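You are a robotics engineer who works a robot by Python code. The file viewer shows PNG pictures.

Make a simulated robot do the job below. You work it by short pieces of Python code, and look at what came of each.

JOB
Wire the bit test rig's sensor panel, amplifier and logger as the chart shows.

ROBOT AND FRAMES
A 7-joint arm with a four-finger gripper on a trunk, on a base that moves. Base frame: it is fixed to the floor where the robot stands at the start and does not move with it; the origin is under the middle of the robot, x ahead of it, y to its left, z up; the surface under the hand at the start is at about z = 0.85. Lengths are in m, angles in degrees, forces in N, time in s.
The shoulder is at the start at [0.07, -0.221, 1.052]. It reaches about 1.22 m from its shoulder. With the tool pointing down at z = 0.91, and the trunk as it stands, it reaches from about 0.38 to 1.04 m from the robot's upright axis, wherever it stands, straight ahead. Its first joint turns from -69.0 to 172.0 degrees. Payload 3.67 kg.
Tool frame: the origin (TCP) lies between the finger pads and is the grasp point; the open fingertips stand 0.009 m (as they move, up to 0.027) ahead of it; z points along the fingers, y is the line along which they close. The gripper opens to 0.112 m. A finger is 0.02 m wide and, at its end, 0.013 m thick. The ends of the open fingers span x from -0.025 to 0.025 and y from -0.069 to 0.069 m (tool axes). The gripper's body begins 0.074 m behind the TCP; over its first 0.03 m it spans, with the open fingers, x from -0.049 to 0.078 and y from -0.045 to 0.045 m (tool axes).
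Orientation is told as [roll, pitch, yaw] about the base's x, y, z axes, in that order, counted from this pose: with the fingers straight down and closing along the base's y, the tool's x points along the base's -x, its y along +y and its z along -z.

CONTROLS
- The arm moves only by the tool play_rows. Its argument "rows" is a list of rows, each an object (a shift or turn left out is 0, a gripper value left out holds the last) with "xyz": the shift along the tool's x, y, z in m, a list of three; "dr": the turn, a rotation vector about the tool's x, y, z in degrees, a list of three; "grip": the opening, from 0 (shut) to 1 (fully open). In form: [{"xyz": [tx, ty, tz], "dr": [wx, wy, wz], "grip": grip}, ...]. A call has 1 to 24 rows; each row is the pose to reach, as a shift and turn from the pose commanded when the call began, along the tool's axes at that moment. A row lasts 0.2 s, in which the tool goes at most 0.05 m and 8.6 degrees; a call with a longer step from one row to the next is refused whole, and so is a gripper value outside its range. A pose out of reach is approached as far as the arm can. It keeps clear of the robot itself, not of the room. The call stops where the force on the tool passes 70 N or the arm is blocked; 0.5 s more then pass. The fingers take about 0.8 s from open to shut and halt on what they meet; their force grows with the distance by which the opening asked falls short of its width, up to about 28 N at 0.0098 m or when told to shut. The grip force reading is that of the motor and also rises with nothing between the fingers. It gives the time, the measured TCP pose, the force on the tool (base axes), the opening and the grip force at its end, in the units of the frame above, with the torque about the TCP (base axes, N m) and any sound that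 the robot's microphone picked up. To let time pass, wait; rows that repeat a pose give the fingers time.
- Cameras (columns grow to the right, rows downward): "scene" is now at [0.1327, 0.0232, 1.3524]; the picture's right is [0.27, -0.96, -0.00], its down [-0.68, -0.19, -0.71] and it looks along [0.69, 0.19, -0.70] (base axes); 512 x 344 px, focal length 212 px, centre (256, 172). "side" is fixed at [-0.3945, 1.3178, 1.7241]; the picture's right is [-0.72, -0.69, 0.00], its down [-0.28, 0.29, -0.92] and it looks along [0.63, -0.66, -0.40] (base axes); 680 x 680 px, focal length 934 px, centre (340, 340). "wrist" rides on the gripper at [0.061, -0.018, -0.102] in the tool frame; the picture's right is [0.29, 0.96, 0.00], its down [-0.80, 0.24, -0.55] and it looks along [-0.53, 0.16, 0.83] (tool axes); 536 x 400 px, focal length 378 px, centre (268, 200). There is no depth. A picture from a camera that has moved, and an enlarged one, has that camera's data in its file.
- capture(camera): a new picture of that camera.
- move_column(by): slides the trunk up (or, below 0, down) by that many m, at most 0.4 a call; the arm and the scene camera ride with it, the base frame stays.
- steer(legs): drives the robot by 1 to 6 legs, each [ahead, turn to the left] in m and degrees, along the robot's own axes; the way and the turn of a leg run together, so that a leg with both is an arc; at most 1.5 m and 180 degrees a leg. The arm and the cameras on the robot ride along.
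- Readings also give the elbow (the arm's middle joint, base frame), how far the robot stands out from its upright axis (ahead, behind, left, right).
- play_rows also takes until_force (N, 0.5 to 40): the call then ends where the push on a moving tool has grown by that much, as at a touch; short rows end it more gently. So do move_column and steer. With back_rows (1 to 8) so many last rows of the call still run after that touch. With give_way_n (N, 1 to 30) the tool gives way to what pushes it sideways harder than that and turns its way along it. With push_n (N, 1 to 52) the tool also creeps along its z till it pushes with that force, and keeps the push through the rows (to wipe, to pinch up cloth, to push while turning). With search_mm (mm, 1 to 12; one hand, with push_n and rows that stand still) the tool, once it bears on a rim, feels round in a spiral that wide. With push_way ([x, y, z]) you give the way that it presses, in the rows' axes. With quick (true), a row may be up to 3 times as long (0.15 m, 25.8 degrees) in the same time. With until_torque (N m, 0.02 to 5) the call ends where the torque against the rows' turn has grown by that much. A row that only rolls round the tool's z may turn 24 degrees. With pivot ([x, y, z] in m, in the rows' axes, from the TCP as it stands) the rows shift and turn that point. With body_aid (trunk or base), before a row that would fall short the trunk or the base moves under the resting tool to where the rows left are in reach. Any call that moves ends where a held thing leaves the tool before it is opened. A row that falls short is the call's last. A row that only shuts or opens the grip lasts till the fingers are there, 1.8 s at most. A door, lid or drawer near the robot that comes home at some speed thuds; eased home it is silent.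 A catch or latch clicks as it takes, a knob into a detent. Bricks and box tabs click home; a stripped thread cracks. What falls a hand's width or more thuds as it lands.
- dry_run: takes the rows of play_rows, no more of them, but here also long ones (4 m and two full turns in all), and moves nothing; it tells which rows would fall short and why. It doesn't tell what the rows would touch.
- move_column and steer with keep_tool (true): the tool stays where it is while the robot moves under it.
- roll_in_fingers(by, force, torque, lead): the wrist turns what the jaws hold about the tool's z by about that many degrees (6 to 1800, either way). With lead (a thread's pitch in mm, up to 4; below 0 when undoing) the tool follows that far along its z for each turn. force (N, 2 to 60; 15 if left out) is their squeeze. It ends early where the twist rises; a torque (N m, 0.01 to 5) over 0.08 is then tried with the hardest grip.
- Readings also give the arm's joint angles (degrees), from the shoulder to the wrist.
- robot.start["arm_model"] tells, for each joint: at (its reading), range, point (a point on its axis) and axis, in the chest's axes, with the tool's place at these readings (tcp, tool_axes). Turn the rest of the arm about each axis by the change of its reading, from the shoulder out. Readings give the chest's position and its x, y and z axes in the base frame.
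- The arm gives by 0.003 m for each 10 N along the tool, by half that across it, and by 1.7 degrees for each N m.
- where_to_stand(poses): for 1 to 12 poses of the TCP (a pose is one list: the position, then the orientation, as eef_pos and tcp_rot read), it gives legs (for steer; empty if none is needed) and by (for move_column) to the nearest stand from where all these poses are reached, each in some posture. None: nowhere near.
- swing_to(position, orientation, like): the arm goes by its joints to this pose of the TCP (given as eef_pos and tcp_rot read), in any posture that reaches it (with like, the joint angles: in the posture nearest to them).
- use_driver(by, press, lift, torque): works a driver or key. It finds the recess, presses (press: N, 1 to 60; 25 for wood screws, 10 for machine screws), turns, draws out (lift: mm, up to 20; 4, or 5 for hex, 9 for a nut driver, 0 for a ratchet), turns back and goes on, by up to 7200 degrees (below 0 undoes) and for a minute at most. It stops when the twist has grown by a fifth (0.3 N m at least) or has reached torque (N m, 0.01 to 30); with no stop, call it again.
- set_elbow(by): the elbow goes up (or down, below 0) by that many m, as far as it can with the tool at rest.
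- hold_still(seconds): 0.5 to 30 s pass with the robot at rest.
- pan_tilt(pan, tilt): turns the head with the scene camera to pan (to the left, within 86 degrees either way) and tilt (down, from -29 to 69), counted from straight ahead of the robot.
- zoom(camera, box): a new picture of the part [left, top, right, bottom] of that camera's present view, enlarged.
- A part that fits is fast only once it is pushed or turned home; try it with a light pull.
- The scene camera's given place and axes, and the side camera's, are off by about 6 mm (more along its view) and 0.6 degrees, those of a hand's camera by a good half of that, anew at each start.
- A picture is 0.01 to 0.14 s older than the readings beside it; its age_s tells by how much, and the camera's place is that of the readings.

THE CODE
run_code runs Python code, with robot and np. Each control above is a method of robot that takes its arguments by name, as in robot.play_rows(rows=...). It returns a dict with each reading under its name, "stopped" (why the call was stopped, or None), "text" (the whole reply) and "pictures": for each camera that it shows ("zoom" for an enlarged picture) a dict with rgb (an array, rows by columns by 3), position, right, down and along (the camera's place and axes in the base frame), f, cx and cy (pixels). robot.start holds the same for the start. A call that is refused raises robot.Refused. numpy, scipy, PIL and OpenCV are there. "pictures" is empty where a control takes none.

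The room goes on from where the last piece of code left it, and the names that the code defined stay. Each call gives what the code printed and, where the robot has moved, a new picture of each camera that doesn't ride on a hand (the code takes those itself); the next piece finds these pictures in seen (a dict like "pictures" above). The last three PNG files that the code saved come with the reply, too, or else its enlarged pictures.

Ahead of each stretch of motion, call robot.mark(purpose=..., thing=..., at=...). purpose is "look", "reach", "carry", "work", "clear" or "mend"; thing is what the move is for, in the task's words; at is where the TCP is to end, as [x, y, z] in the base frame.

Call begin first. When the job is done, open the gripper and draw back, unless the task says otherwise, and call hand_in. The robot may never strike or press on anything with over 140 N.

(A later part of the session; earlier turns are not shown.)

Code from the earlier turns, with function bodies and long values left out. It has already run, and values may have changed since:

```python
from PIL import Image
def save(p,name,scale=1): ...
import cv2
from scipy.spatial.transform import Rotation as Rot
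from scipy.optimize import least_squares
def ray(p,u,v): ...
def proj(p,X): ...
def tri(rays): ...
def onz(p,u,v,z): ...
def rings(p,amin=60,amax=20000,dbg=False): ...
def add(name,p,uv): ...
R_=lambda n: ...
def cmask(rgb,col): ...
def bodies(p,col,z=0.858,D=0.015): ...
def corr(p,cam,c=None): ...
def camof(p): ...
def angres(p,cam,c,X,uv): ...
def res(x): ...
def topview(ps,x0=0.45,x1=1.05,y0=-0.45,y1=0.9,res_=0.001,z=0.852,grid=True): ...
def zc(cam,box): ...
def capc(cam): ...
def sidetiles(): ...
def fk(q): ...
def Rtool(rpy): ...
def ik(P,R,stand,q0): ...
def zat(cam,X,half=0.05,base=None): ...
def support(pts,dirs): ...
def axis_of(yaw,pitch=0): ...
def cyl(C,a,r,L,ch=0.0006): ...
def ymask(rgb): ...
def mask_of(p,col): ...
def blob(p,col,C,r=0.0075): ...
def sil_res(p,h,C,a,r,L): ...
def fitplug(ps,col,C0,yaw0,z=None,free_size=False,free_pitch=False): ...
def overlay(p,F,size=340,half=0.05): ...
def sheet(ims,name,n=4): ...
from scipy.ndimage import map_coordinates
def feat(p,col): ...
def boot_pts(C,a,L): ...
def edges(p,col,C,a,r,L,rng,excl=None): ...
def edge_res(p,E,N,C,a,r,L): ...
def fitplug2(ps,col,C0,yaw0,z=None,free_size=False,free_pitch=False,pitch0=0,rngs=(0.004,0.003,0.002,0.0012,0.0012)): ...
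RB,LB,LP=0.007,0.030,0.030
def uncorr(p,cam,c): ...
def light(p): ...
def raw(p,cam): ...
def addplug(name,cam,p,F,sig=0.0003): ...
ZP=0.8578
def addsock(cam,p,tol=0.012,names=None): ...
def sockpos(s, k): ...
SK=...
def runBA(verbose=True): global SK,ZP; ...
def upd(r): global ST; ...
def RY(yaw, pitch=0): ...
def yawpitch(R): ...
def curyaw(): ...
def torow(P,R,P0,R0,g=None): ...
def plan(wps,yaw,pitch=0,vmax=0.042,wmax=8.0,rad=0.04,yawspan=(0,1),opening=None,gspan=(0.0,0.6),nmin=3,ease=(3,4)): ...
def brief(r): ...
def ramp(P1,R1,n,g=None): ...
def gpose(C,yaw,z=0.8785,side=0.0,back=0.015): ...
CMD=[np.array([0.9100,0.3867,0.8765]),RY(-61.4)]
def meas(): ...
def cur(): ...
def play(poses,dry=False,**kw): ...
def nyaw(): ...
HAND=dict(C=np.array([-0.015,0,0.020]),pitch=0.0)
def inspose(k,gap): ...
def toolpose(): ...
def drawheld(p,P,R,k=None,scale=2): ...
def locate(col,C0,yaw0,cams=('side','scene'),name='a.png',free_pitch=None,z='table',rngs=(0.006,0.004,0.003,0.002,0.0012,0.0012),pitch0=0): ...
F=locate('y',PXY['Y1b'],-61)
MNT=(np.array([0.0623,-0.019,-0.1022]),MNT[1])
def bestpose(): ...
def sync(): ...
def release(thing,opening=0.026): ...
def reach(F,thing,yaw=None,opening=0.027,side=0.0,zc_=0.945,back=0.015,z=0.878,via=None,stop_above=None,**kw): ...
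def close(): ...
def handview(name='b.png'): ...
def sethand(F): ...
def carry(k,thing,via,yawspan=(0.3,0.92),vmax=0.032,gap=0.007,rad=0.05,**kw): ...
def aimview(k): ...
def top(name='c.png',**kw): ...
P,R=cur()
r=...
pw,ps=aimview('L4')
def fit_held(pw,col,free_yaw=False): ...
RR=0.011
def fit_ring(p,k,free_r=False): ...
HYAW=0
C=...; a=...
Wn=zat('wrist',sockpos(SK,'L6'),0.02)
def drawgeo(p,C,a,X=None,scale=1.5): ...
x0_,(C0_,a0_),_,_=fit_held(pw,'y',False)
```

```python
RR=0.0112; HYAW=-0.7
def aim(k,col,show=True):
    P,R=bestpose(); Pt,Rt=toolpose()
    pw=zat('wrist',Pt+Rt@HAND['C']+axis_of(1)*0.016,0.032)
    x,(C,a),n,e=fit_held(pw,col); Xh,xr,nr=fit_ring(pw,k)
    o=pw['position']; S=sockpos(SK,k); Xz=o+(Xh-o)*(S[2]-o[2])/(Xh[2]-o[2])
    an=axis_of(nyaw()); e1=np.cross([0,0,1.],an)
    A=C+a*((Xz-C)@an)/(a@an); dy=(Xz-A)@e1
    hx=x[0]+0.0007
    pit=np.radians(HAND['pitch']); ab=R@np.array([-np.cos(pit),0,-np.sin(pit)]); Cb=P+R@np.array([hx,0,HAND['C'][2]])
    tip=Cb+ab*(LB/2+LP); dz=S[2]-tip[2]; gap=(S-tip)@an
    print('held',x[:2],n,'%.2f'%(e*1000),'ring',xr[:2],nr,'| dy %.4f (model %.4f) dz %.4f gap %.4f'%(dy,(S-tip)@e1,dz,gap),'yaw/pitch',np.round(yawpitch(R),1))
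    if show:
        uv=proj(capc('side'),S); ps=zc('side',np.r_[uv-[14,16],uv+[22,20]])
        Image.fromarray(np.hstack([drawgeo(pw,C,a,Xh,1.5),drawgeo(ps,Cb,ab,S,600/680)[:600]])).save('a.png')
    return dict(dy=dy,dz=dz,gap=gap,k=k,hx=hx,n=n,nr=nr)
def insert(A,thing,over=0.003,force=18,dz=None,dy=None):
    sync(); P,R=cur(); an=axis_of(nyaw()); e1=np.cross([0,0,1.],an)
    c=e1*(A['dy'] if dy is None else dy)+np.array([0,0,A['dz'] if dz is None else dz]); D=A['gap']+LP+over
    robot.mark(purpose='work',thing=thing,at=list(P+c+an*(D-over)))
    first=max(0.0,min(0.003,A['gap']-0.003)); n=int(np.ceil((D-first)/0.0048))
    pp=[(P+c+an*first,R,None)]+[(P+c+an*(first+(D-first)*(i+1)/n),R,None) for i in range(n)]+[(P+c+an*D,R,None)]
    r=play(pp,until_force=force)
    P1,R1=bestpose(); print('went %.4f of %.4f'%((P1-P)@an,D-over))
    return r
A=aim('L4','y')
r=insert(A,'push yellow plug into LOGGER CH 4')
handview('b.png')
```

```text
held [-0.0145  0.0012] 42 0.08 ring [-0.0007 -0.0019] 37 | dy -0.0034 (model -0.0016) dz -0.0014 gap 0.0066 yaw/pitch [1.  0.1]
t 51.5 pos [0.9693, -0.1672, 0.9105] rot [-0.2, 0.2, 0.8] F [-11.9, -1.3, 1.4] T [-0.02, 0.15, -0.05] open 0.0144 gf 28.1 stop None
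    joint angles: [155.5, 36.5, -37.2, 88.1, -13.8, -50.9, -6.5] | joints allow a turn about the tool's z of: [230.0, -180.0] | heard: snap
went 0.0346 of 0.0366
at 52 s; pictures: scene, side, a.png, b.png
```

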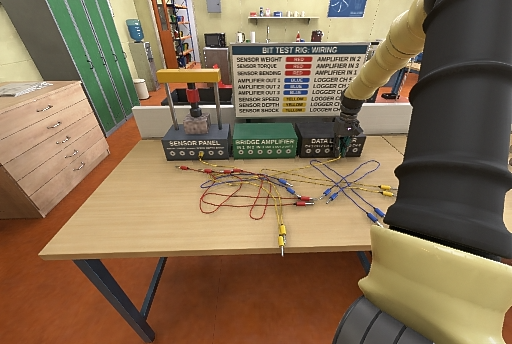

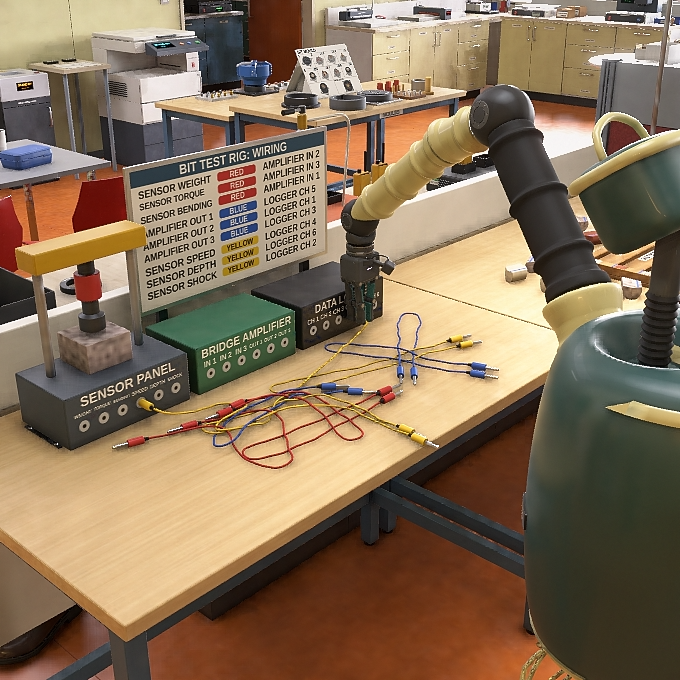

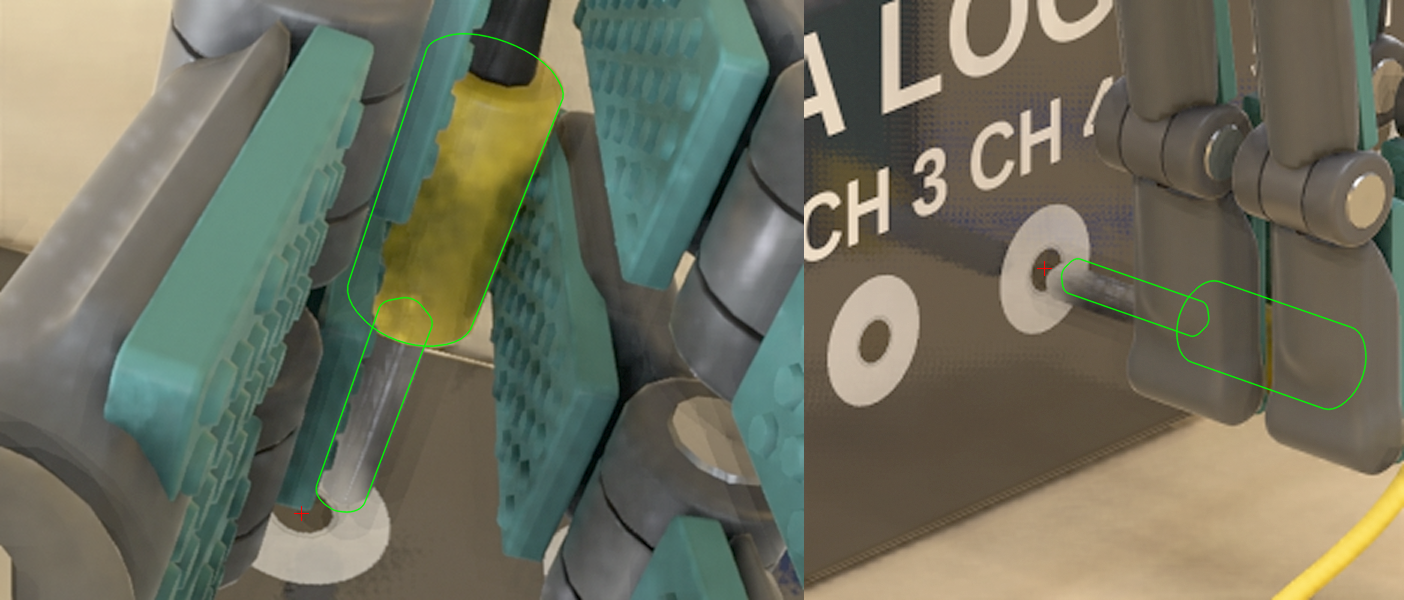

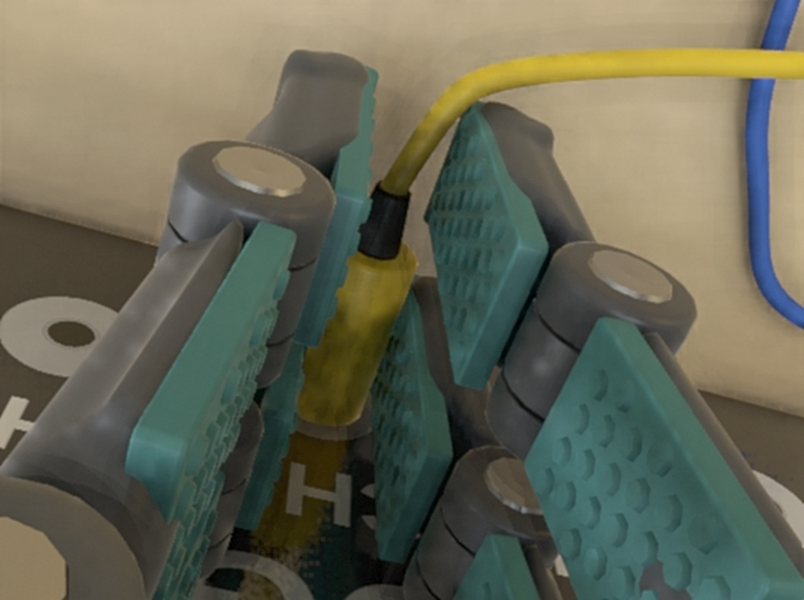

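```python
pa=zc('side',[105,350,315,480]); save(pa,'a.png',1.6)
pb=zc('side',[270,350,450,480]); save(pb,'b.png',1.5)
pc=zc('scene',[170,150,330,258]); save(pc,'c.png',2.5)
```

```text
at 52 s; pictures: a.png, b.png, c.png
```

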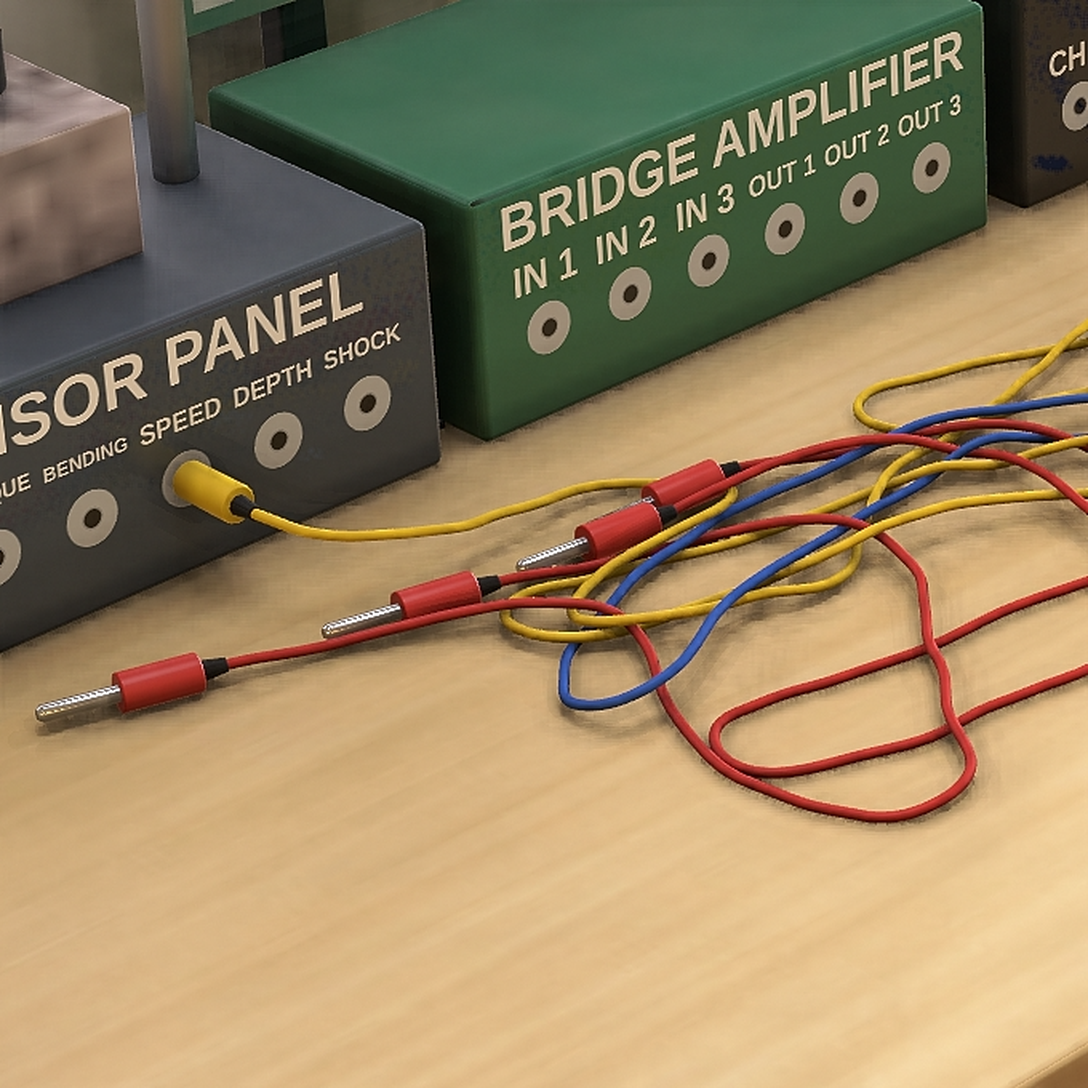

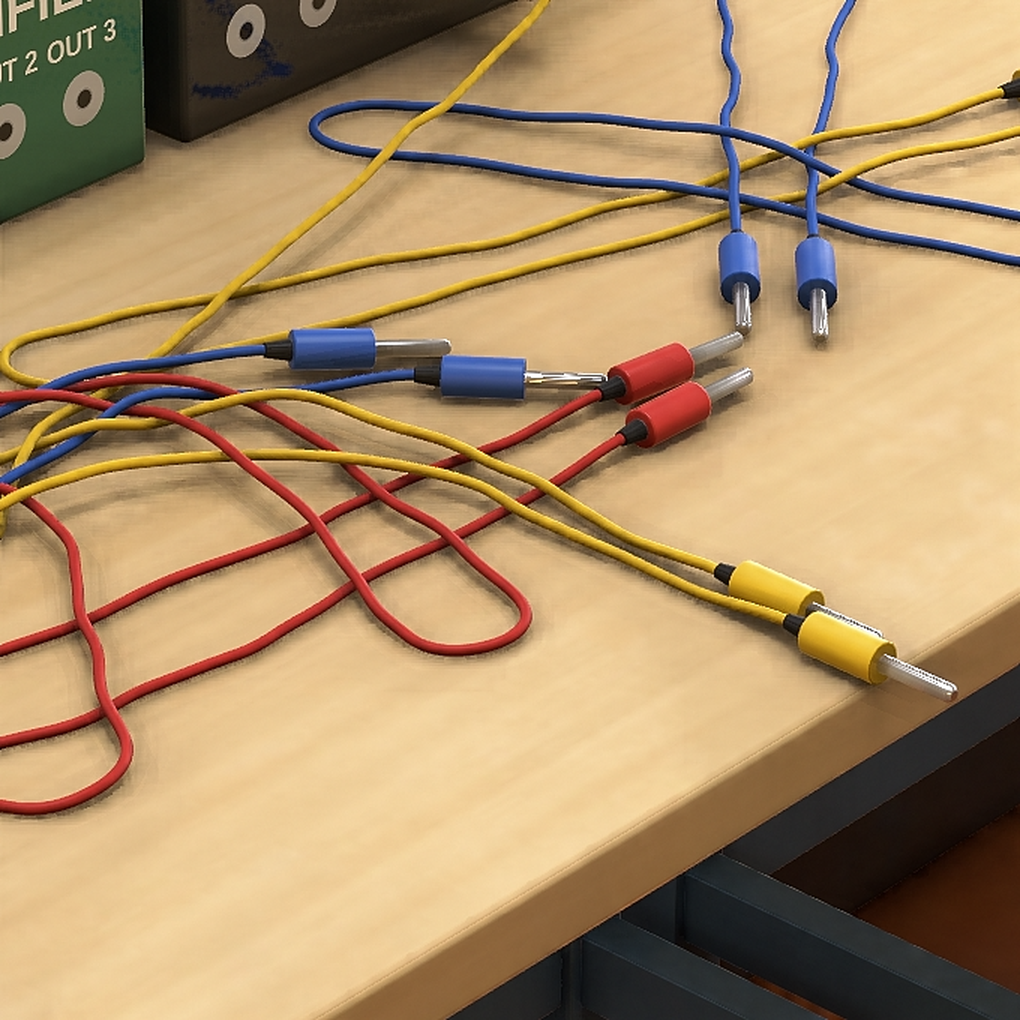

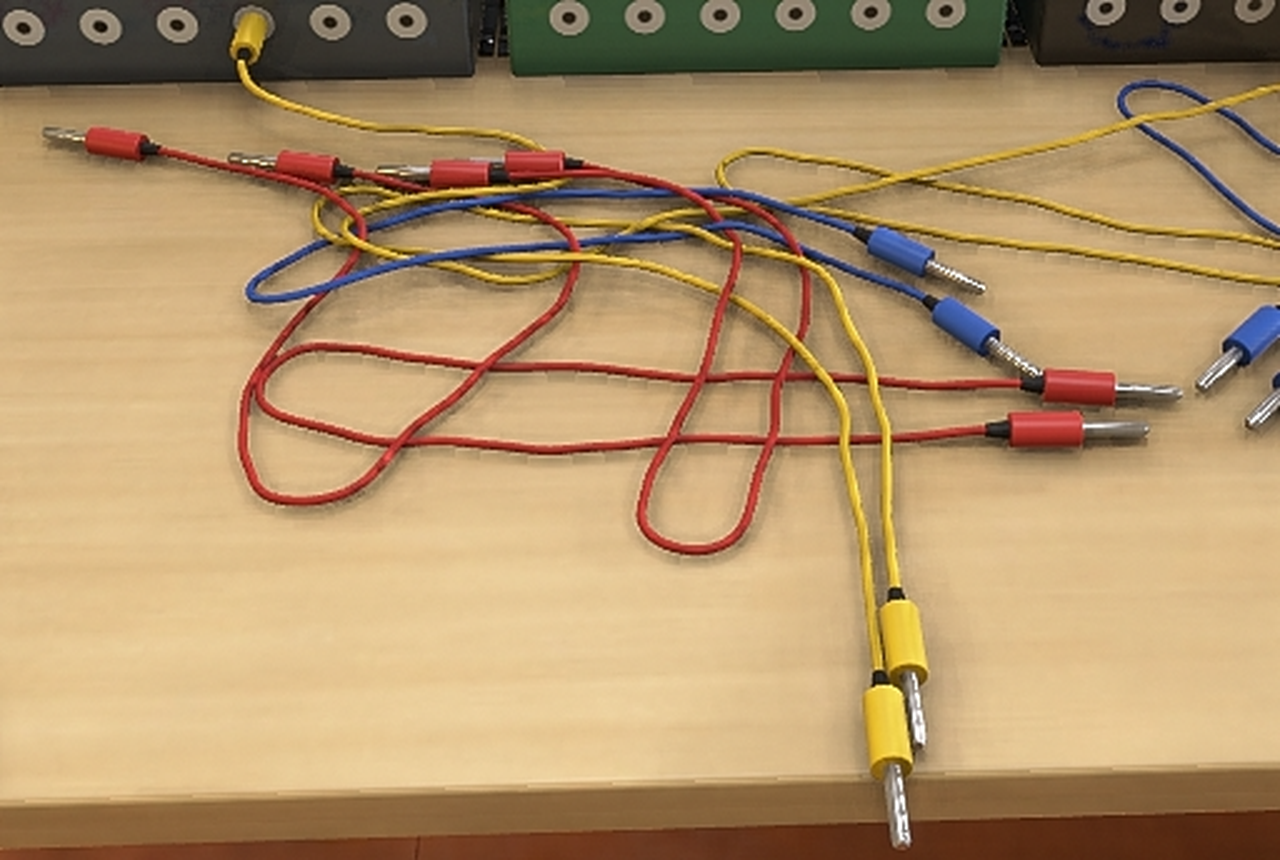

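```python
def guess(p,uv_c,uv_tip,scale,z=None):
    z=z or ZP
    C=onz(p,uv_c[0]/scale,uv_c[1]/scale,z); T=onz(p,uv_tip[0]/scale,uv_tip[1]/scale,z); d=T-C
    return C,np.degrees(np.arctan2(d[1],d[0]))
C,yw=guess(pa,(160,682),(38,713),1.6); print(C,yw)
F=locate('r',C,yw)
```

```text
[0.9184 0.497  0.8569] 72.96742735570872
r [0.9185 0.4974 0.8569] yaw 75.4 pitch 3.1 rms 0.14 [80, 46]
at 52 s; pictures: a.png
```

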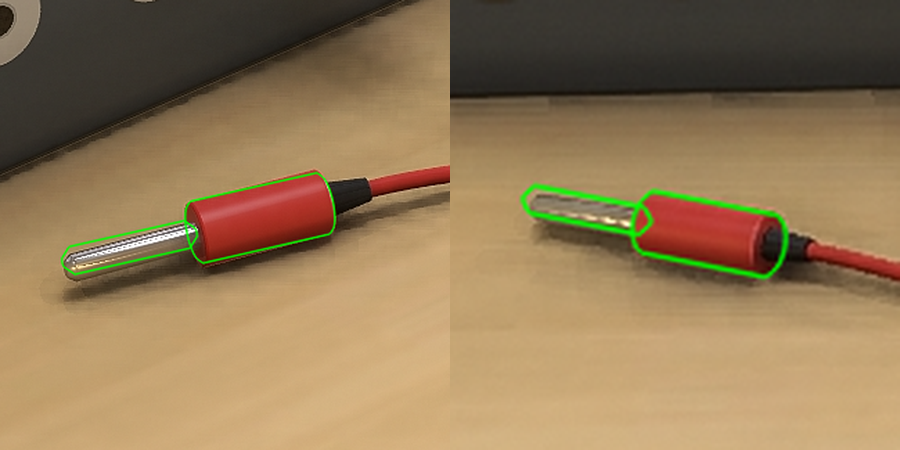

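```python
def release(thing,opening=0.026):
    P,R=cur(); Pm,Rm=bestpose(); an=axis_of(nyaw()); b=float(np.clip((P-Pm)@an,0,0.006)); P1=P-an*b
    robot.mark(purpose='clear',thing=thing,at=list(P1))
    return play(([(P1,R,None)] if b>0.001 else [])+[(P1,R,opening/0.112)])
def hover(F,thing,yaw=None,opening=0.027,zc_=0.96,zh=0.92,back=0.015,side=0.0,via=None,pitch=0,**kw):
    yaw=F['yaw'] if yaw is None else yaw
    Pg,Rg=gpose(F['C'],yaw,0.878,side,back); P,R=cur()
    robot.mark(purpose='reach',thing=thing,at=list(Pg))
    w=[[P[0]-0.015,P[1],zc_-0.005]]+(via or [])+[[Pg[0],Pg[1],zc_],[Pg[0],Pg[1],zh]]
    W_=np.array([P]+w); T=np.linalg.norm(np.diff(W_,axis=0),axis=1).sum()
    return play(plan(w,yaw,pitch,rad=0.035,yawspan=(0.05/T,1-0.012/T),opening=opening,gspan=(0.3,0.6),ease=(3,4),**kw))
def refine(F,cams=('wrist',),name='a.png',z=None,**kw):
    ps=[zat(c,F['C']+axis_of(F['yaw'])*0.008,0.045) for c in cams]
    G=fitplug2(ps,F['col'],F['C'],F['yaw'],z=(F['C'][2] if z is None else (None if z=='free' else z)),pitch0=kw.pop('pitch0',0),**kw); G.pop('H')
    P,R=bestpose()
    print('refined',G['C'],'yaw %.1f pitch %.1f rms %.2f'%(G['yaw'],G['pitch'],G['rms']),G['n'],'shift',G['C']-F['C'],'in tool',R.T@(G['C']-P))
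    sheet([overlay(p,G,500,0.05) for p in ps],name,len(ps)); return G
release('yellow plug in LOGGER CH 4')
r=hover(F,'red lead, first plug (for SENSOR WEIGHT)',yaw=75,via=[[0.905,-0.09,0.965]])
G=refine(F); save(capc('wrist'),'b.png',1.5); save(zat('side',sockpos(SK,'L4'),0.05),'c.png',0.7)
```

```text
t 52.5 pos [0.9677, -0.1669, 0.9102] rot [-0.2, 0.0, 1.1] F [-0.1, 1.1, -0.6] T [0.02, -0.02, 0.0] open 0.0264 gf 0.1 stop None
    joint angles: [155.8, 36.4, -37.4, 88.6, -13.9, -50.4, -6.8] | joints allow a turn about the tool's z of: [230.0, -180.0]
t 57.1 pos [0.9129, 0.4816, 0.9219] rot [0.3, 0.1, 75.2] F [0.4, 0.0, -0.9] T [-0.04, 0.02, 0.02] open 0.0264 gf 0.2 stop None
    joint angles: [133.6, 10.3, 10.4, 79.4, -17.5, -56.6, -30.6] | joints allow a turn about the tool's z of: [200.0, -160.0]
refined [0.9165 0.4977 0.8569] yaw 75.7 pitch 0.0 rms 0.19 [57] shift [-0.0019  0.0003  0.    ] in tool [-0.0162 -0.001   0.0652]
at 57 s; pictures: scene, side, a.png, b.png, c.png
```

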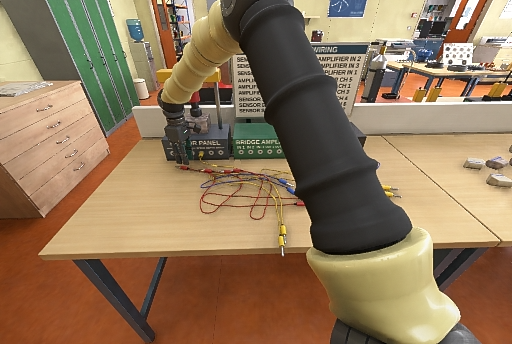

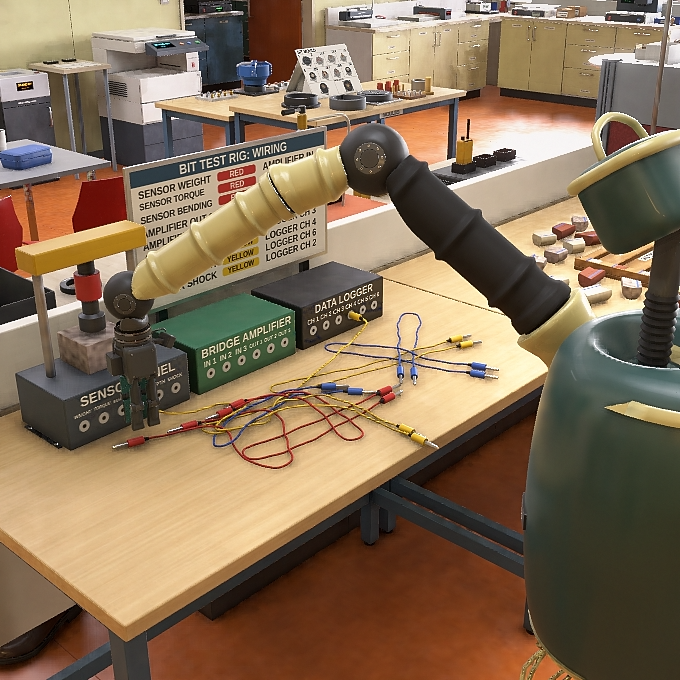

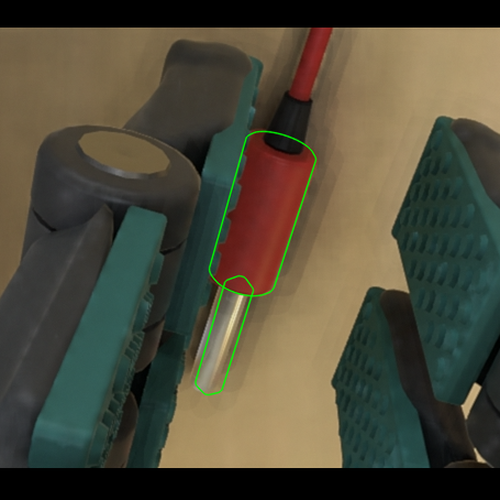

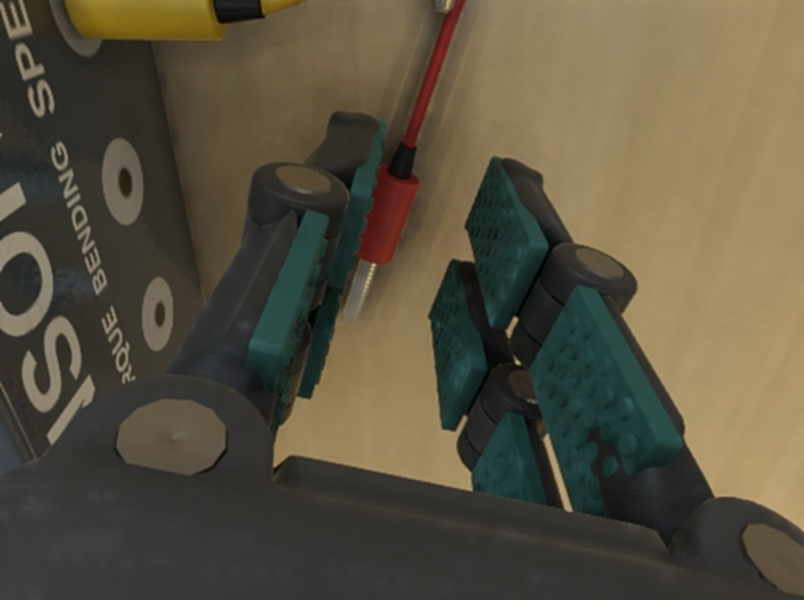

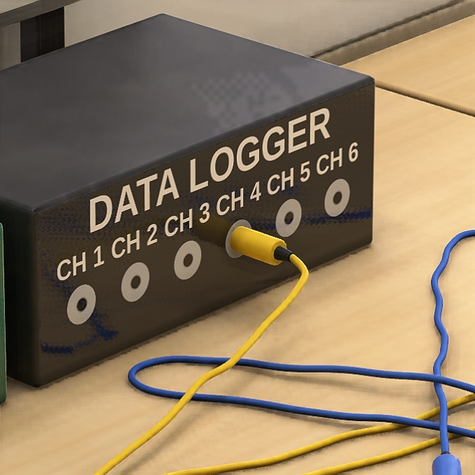

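```python
def grasp(C,yaw,thing,z=0.878,back=0.0155,side=0.0,pitch=0.0,n=5,doclose=True,fmax=6):
    sync(); C=np.array(C,float); R=RY(yaw,pitch)
    Pg=C-R@np.array([-back,-side,z-ZP])
    robot.mark(purpose='reach',thing=thing,at=list(Pg))
    r=play(ramp(Pg,R,n)+[(Pg,R,None)])
    P,R=bestpose(); c=R.T@(C-P); print('plug in tool',c)
    if r['stopped'] or np.linalg.norm(r['ft_force'])>fmax or not doclose: return False
    r=close(); P,R=bestpose(); c=R.T@(C-P); HAND['C']=np.array([c[0],0,c[2]]); HAND['pitch']=0.0; print('hand',HAND)
    CMD[:]=P,R
    return 0.0132<r['opening']<0.0152
ok=grasp([0.918,0.4974,ZP],75.5,'red lead, first plug (for SENSOR WEIGHT)')
if ok:
    P,R=cur()
    r=carry('S1','red lead, first plug to SENSOR WEIGHT',[[P[0]-0.003,P[1]+0.005,0.915]],yawspan=(0.2,0.88),vmax=0.022,rad=0.03)
    A=aim('S1','r'); top()
```

```text
t 58.3 pos [0.9148, 0.4836, 0.8779] rot [-0.1, -0.1, 75.1] F [0.5, -0.3, 1.1] T [-0.02, 0.06, 0.03] open 0.0261 gf 0.1 stop None
    joint angles: [130.7, 10.0, 10.0, 79.8, -17.9, -52.9, -30.3] | joints allow a turn about the tool's z of: [210.0, -160.0]
plug in tool [-0.014   0.0001  0.0212]
t 58.9 pos [0.9146, 0.4836, 0.8775] rot [0.0, -0.1, 75.1] F [-0.5, 0.5, 2.8] T [0.0, -0.01, 0.01] open 0.0143 gf 28.0 stop None
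    mean force: [-0.42, 0.0, 2.58] | joint angles: [130.7, 10.0, 10.0, 79.8, -17.9, -52.9, -30.3] | joints allow a turn about the tool's z of: [210.0, -160.0]
hand {'C': array([-0.014 ,  0.    ,  0.0208]), 'pitch': 0.0}
t 62.5 pos [0.9184, 0.557, 0.9094] rot [-0.1, -0.1, 1.3] F [0.7, -0.9, -0.7] T [0.01, 0.01, 0.03] open 0.0148 gf 27.8 stop None
    joint angles: [128.6, -4.9, -3.3, 69.7, 6.4, -59.0, 32.0] | joints allow a turn about the tool's z of: [140.0, -240.0]
held [-0.0137  0.0012] 42 0.09 ring [0.0008 0.0004] 37 | dy -0.0004 (model 0.0002) dz 0.0001 gap 0.0085 yaw/pitch [1.4 0.1]
at 66 s; pictures: scene, side, a.png, c.png
```

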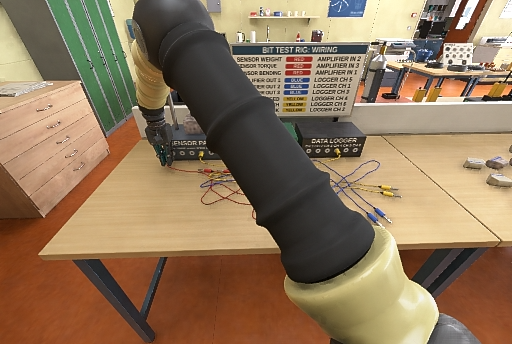

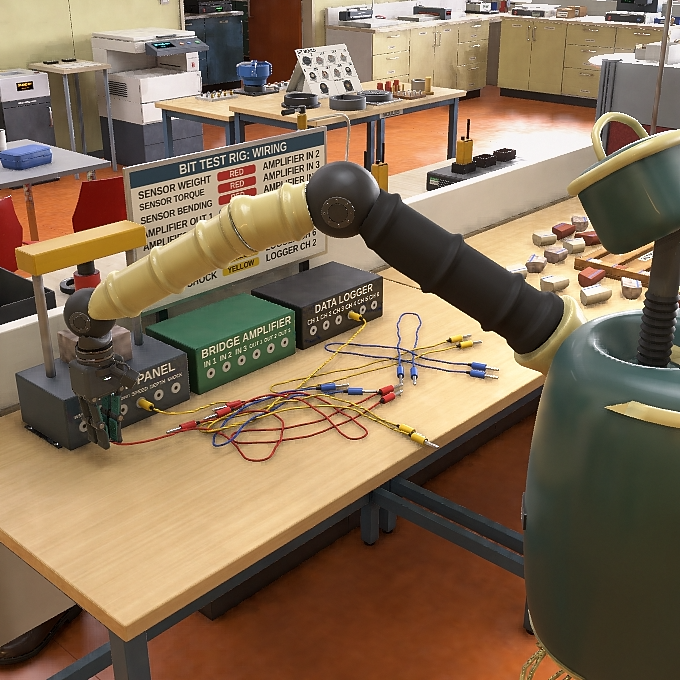

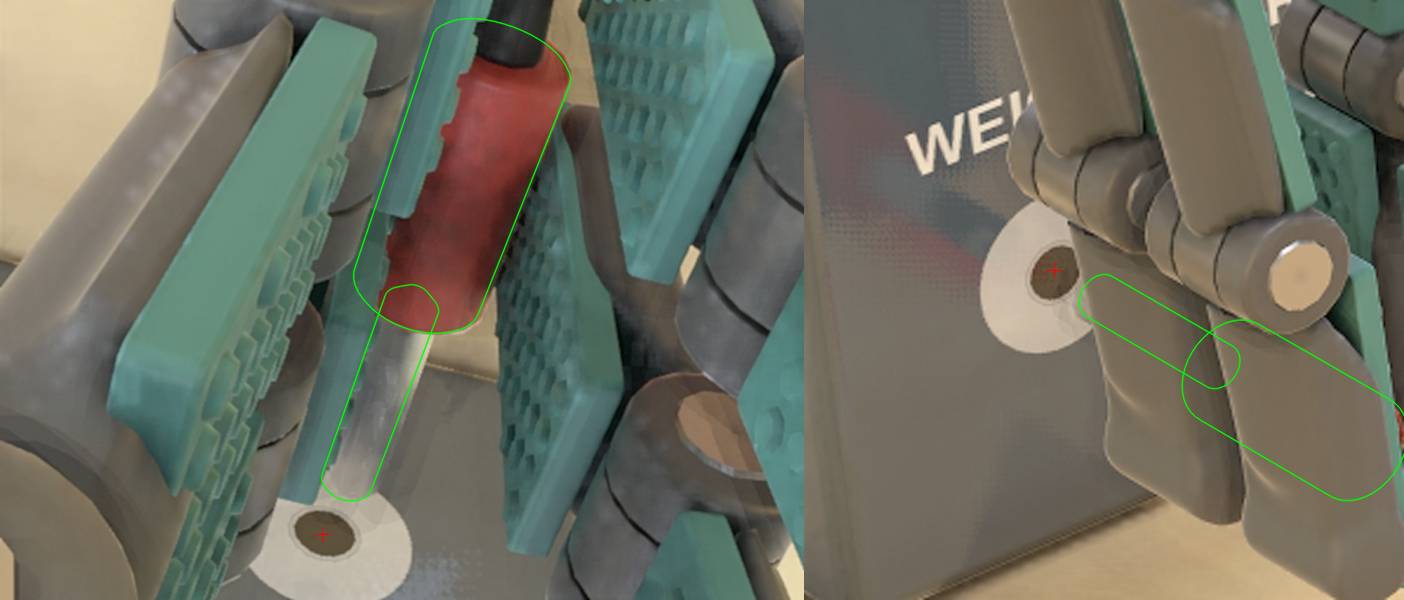

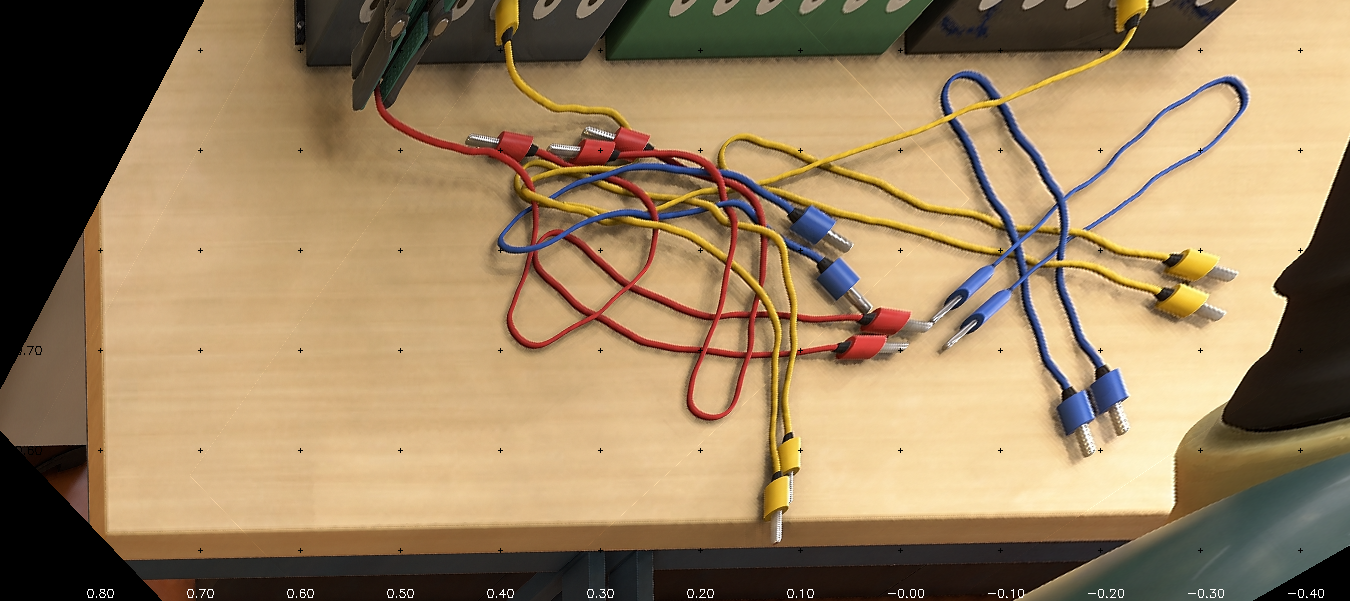

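```python
r=insert(A,'push red plug into SENSOR WEIGHT')
handview('b.png')
pa=zc('side',[150,370,270,460]); save(pa,'a.png',1.5)
```

```text
t 71.5 pos [0.9569, 0.5579, 0.9098] rot [-0.2, 0.4, 1.2] F [-11.3, -1.2, -1.5] T [-0.04, 0.24, -0.05] open 0.0148 gf 27.4 stop None
    joint angles: [124.4, -3.1, -4.1, 61.7, 5.8, -63.5, 31.2] | joints allow a turn about the tool's z of: [160.0, -230.0] | heard: snap
went 0.0390 of 0.0385
at 72 s; pictures: scene, side, b.png, a.png
```

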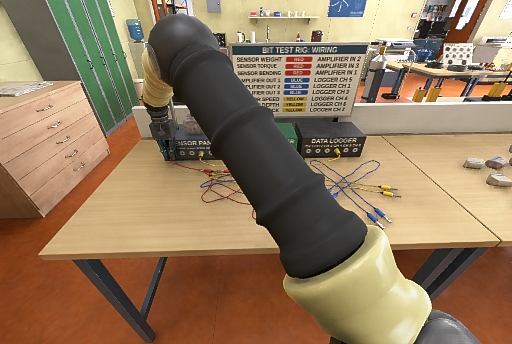

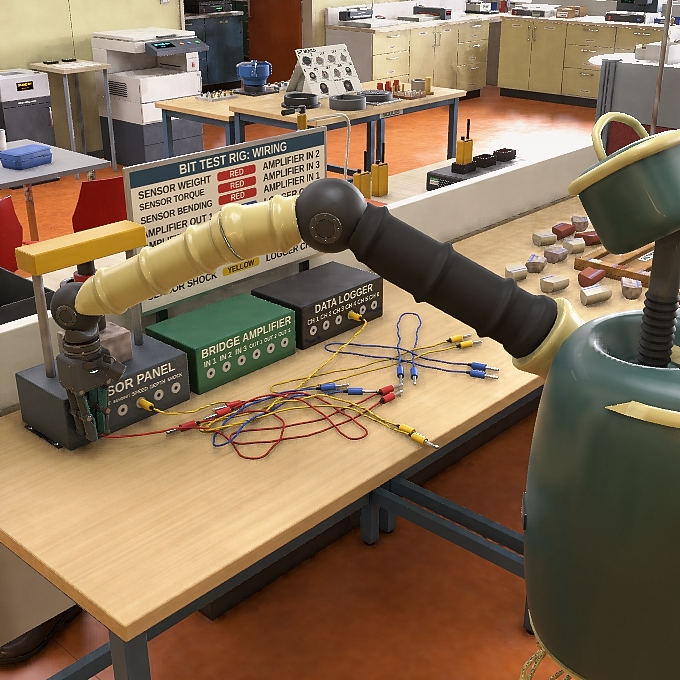

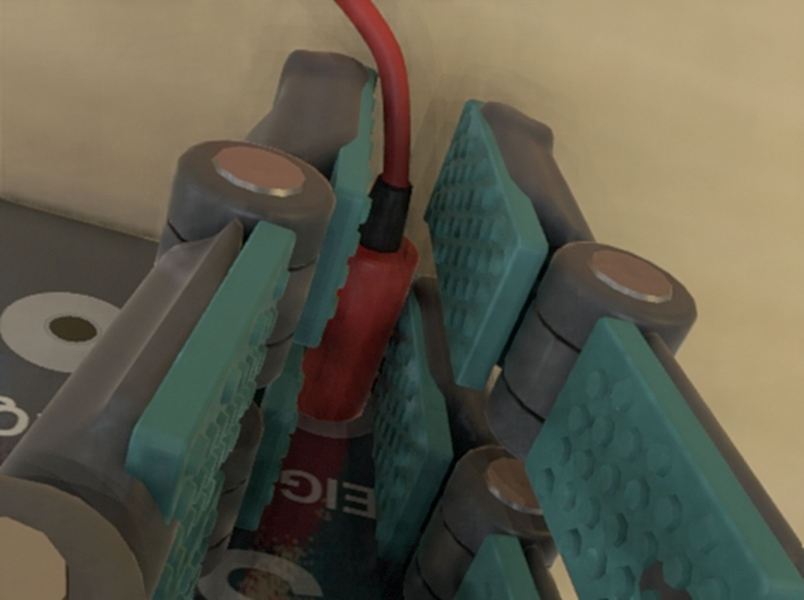

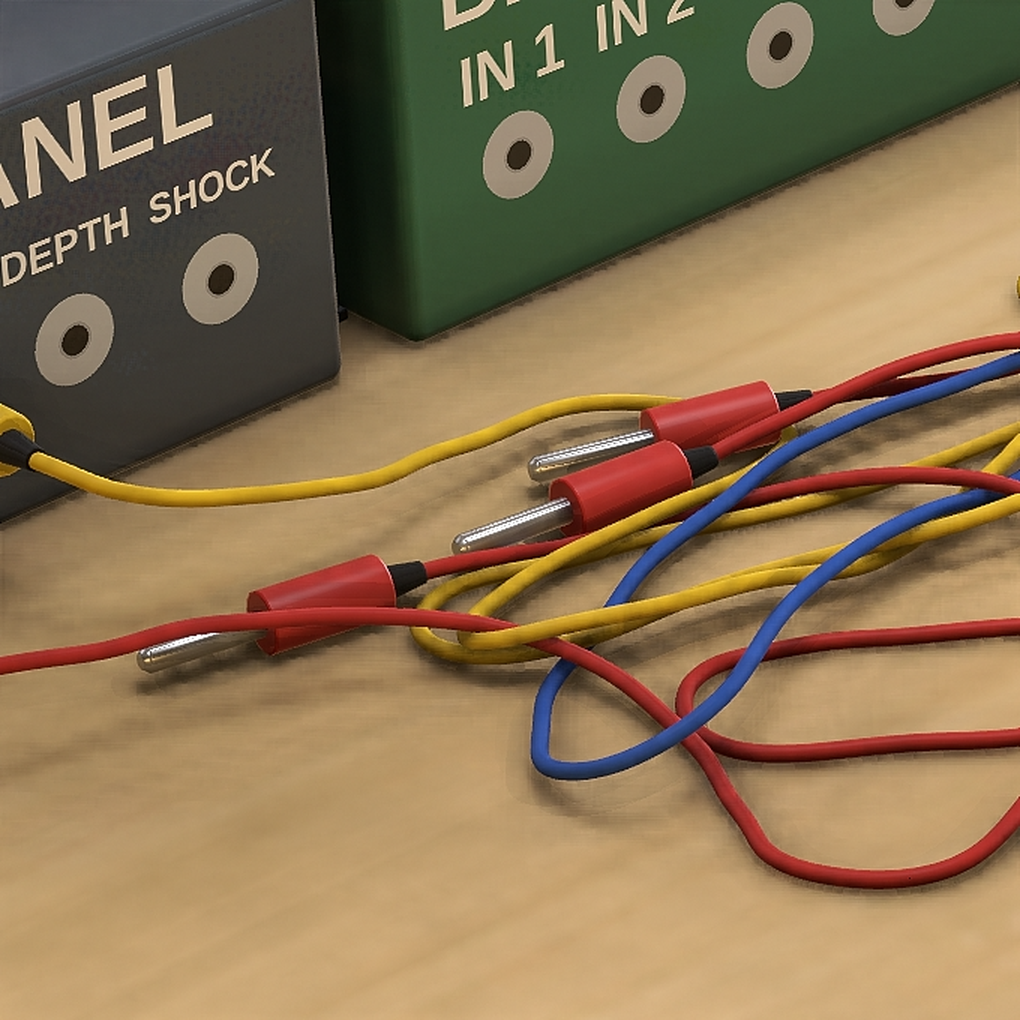

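```python
C,yw=guess(pa,(622,488),(455,545),1.5,z=0.862); print(C,yw)
F=locate('r',C,yw,cams=('side',),z=0.862,name='c.png')
release('red plug in SENSOR WEIGHT')
r=hover(F,'second red lead, first plug (for AMPLIFIER IN 3)',yaw=88,opening=0.034,zh=0.935,via=[[0.91,0.5,0.962]])
W=capc('wrist'); save(W,'b.png',2)
G=refine(F,cams=('wrist','side'),z='free',free_pitch=True,rngs=(0.006,0.004,0.003,0.002,0.0012,0.0012))
```

```text
[0.8824 0.3194 0.862 ] 81.77368785783756
r [0.8829 0.32   0.862 ] yaw 82.3 pitch 0.0 rms 0.28 [63]
t 72.4 pos [0.9581, 0.5588, 0.9099] rot [-0.2, -0.1, 1.2] F [-0.3, -0.1, 0.5] T [0.04, -0.05, 0.01] open 0.0264 gf 0.0 stop None
    joint angles: [124.7, -3.2, -4.2, 61.9, 5.8, -62.9, 31.3] | joints allow a turn about the tool's z of: [160.0, -230.0]
t 75.8 pos [0.883, 0.3041, 0.9339] rot [0.0, -0.3, 87.8] F [-0.6, 0.2, 0.5] T [0.01, 0.02, 0.0] open 0.034 gf 0.1 stop None
    joint angles: [146.8, 23.1, 4.2, 98.6, -28.0, -50.6, -43.8] | joints allow a turn about the tool's z of: [210.0, -150.0]
refined [0.8864 0.3147 0.859 ] yaw 94.5 pitch 7.4 rms 0.33 [46, 52] shift [ 0.0035 -0.0053 -0.003 ] in tool [-0.0095 -0.005   0.0753]
at 76 s; pictures: scene, side, c.png, b.png, a.png
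```

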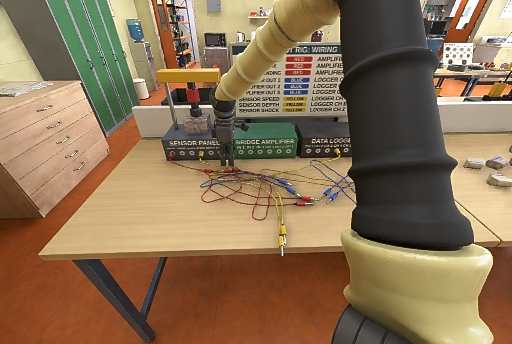

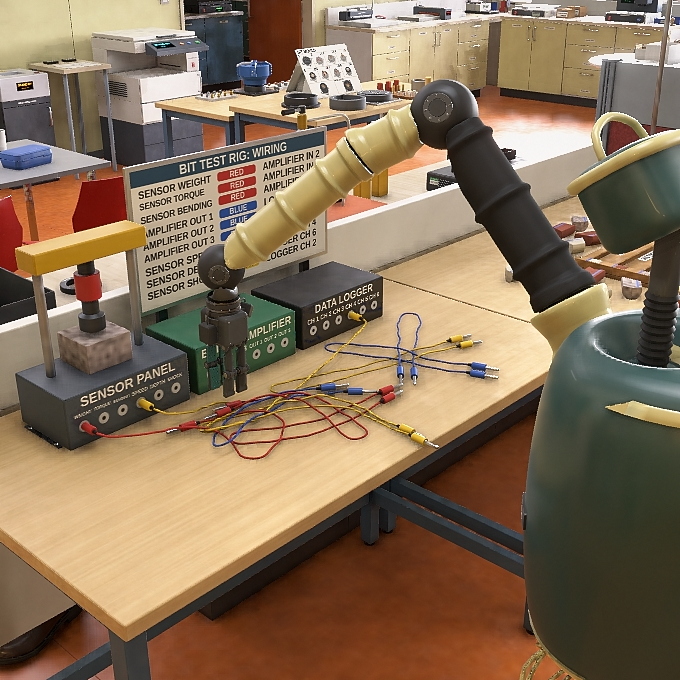

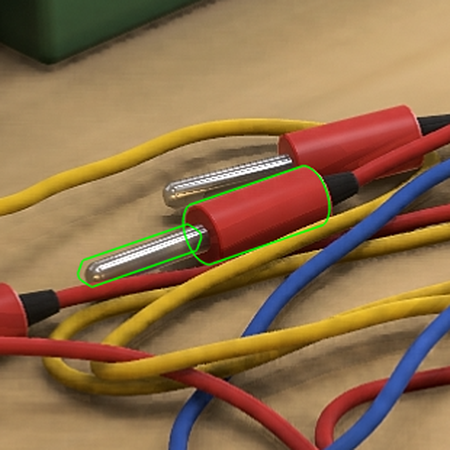

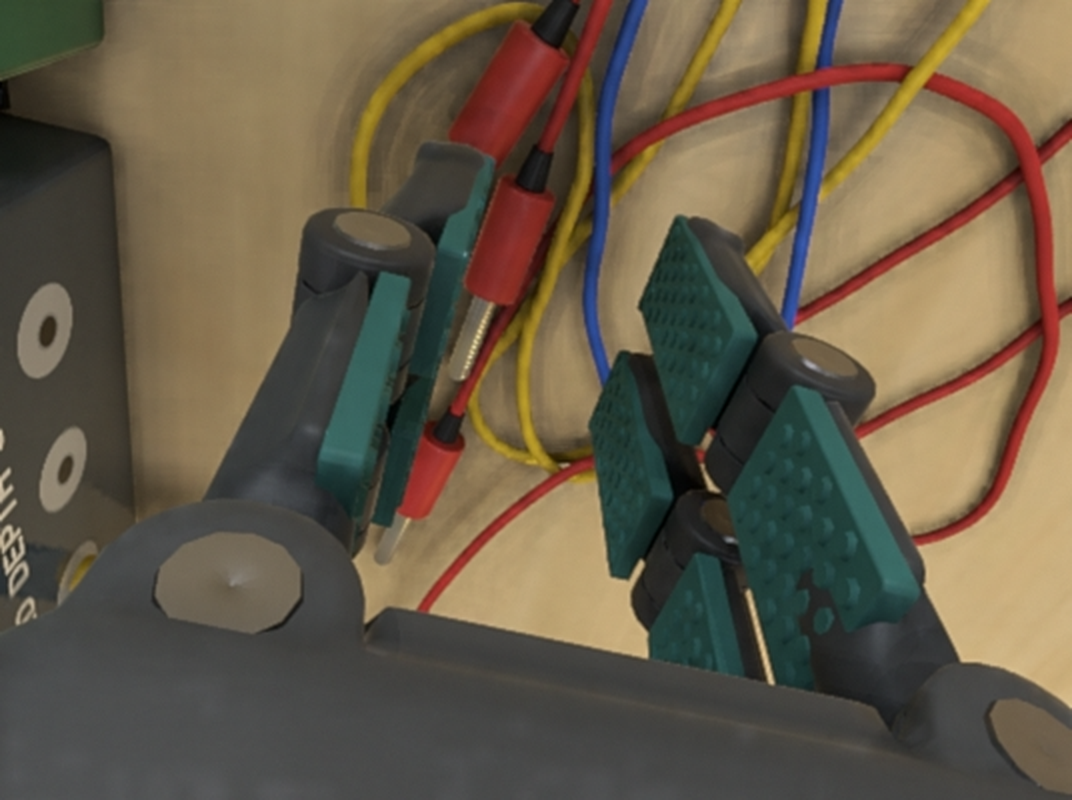

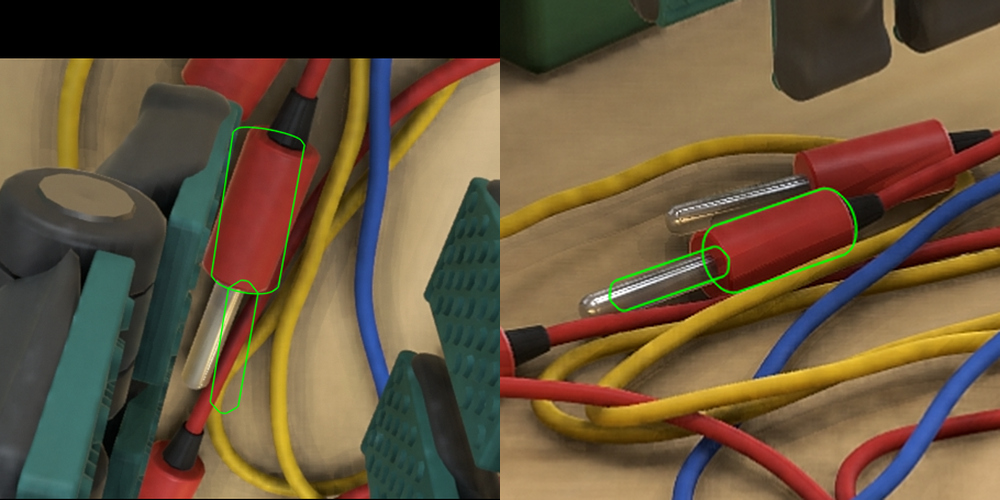

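```python
qa=zc('wrist',[150,0,420,300]); save(qa,'a.png',2.4)
qb=zc('side',[160,375,265,455]); save(qb,'b.png',1.5)
```

```text
at 76 s; pictures: a.png, b.png
```

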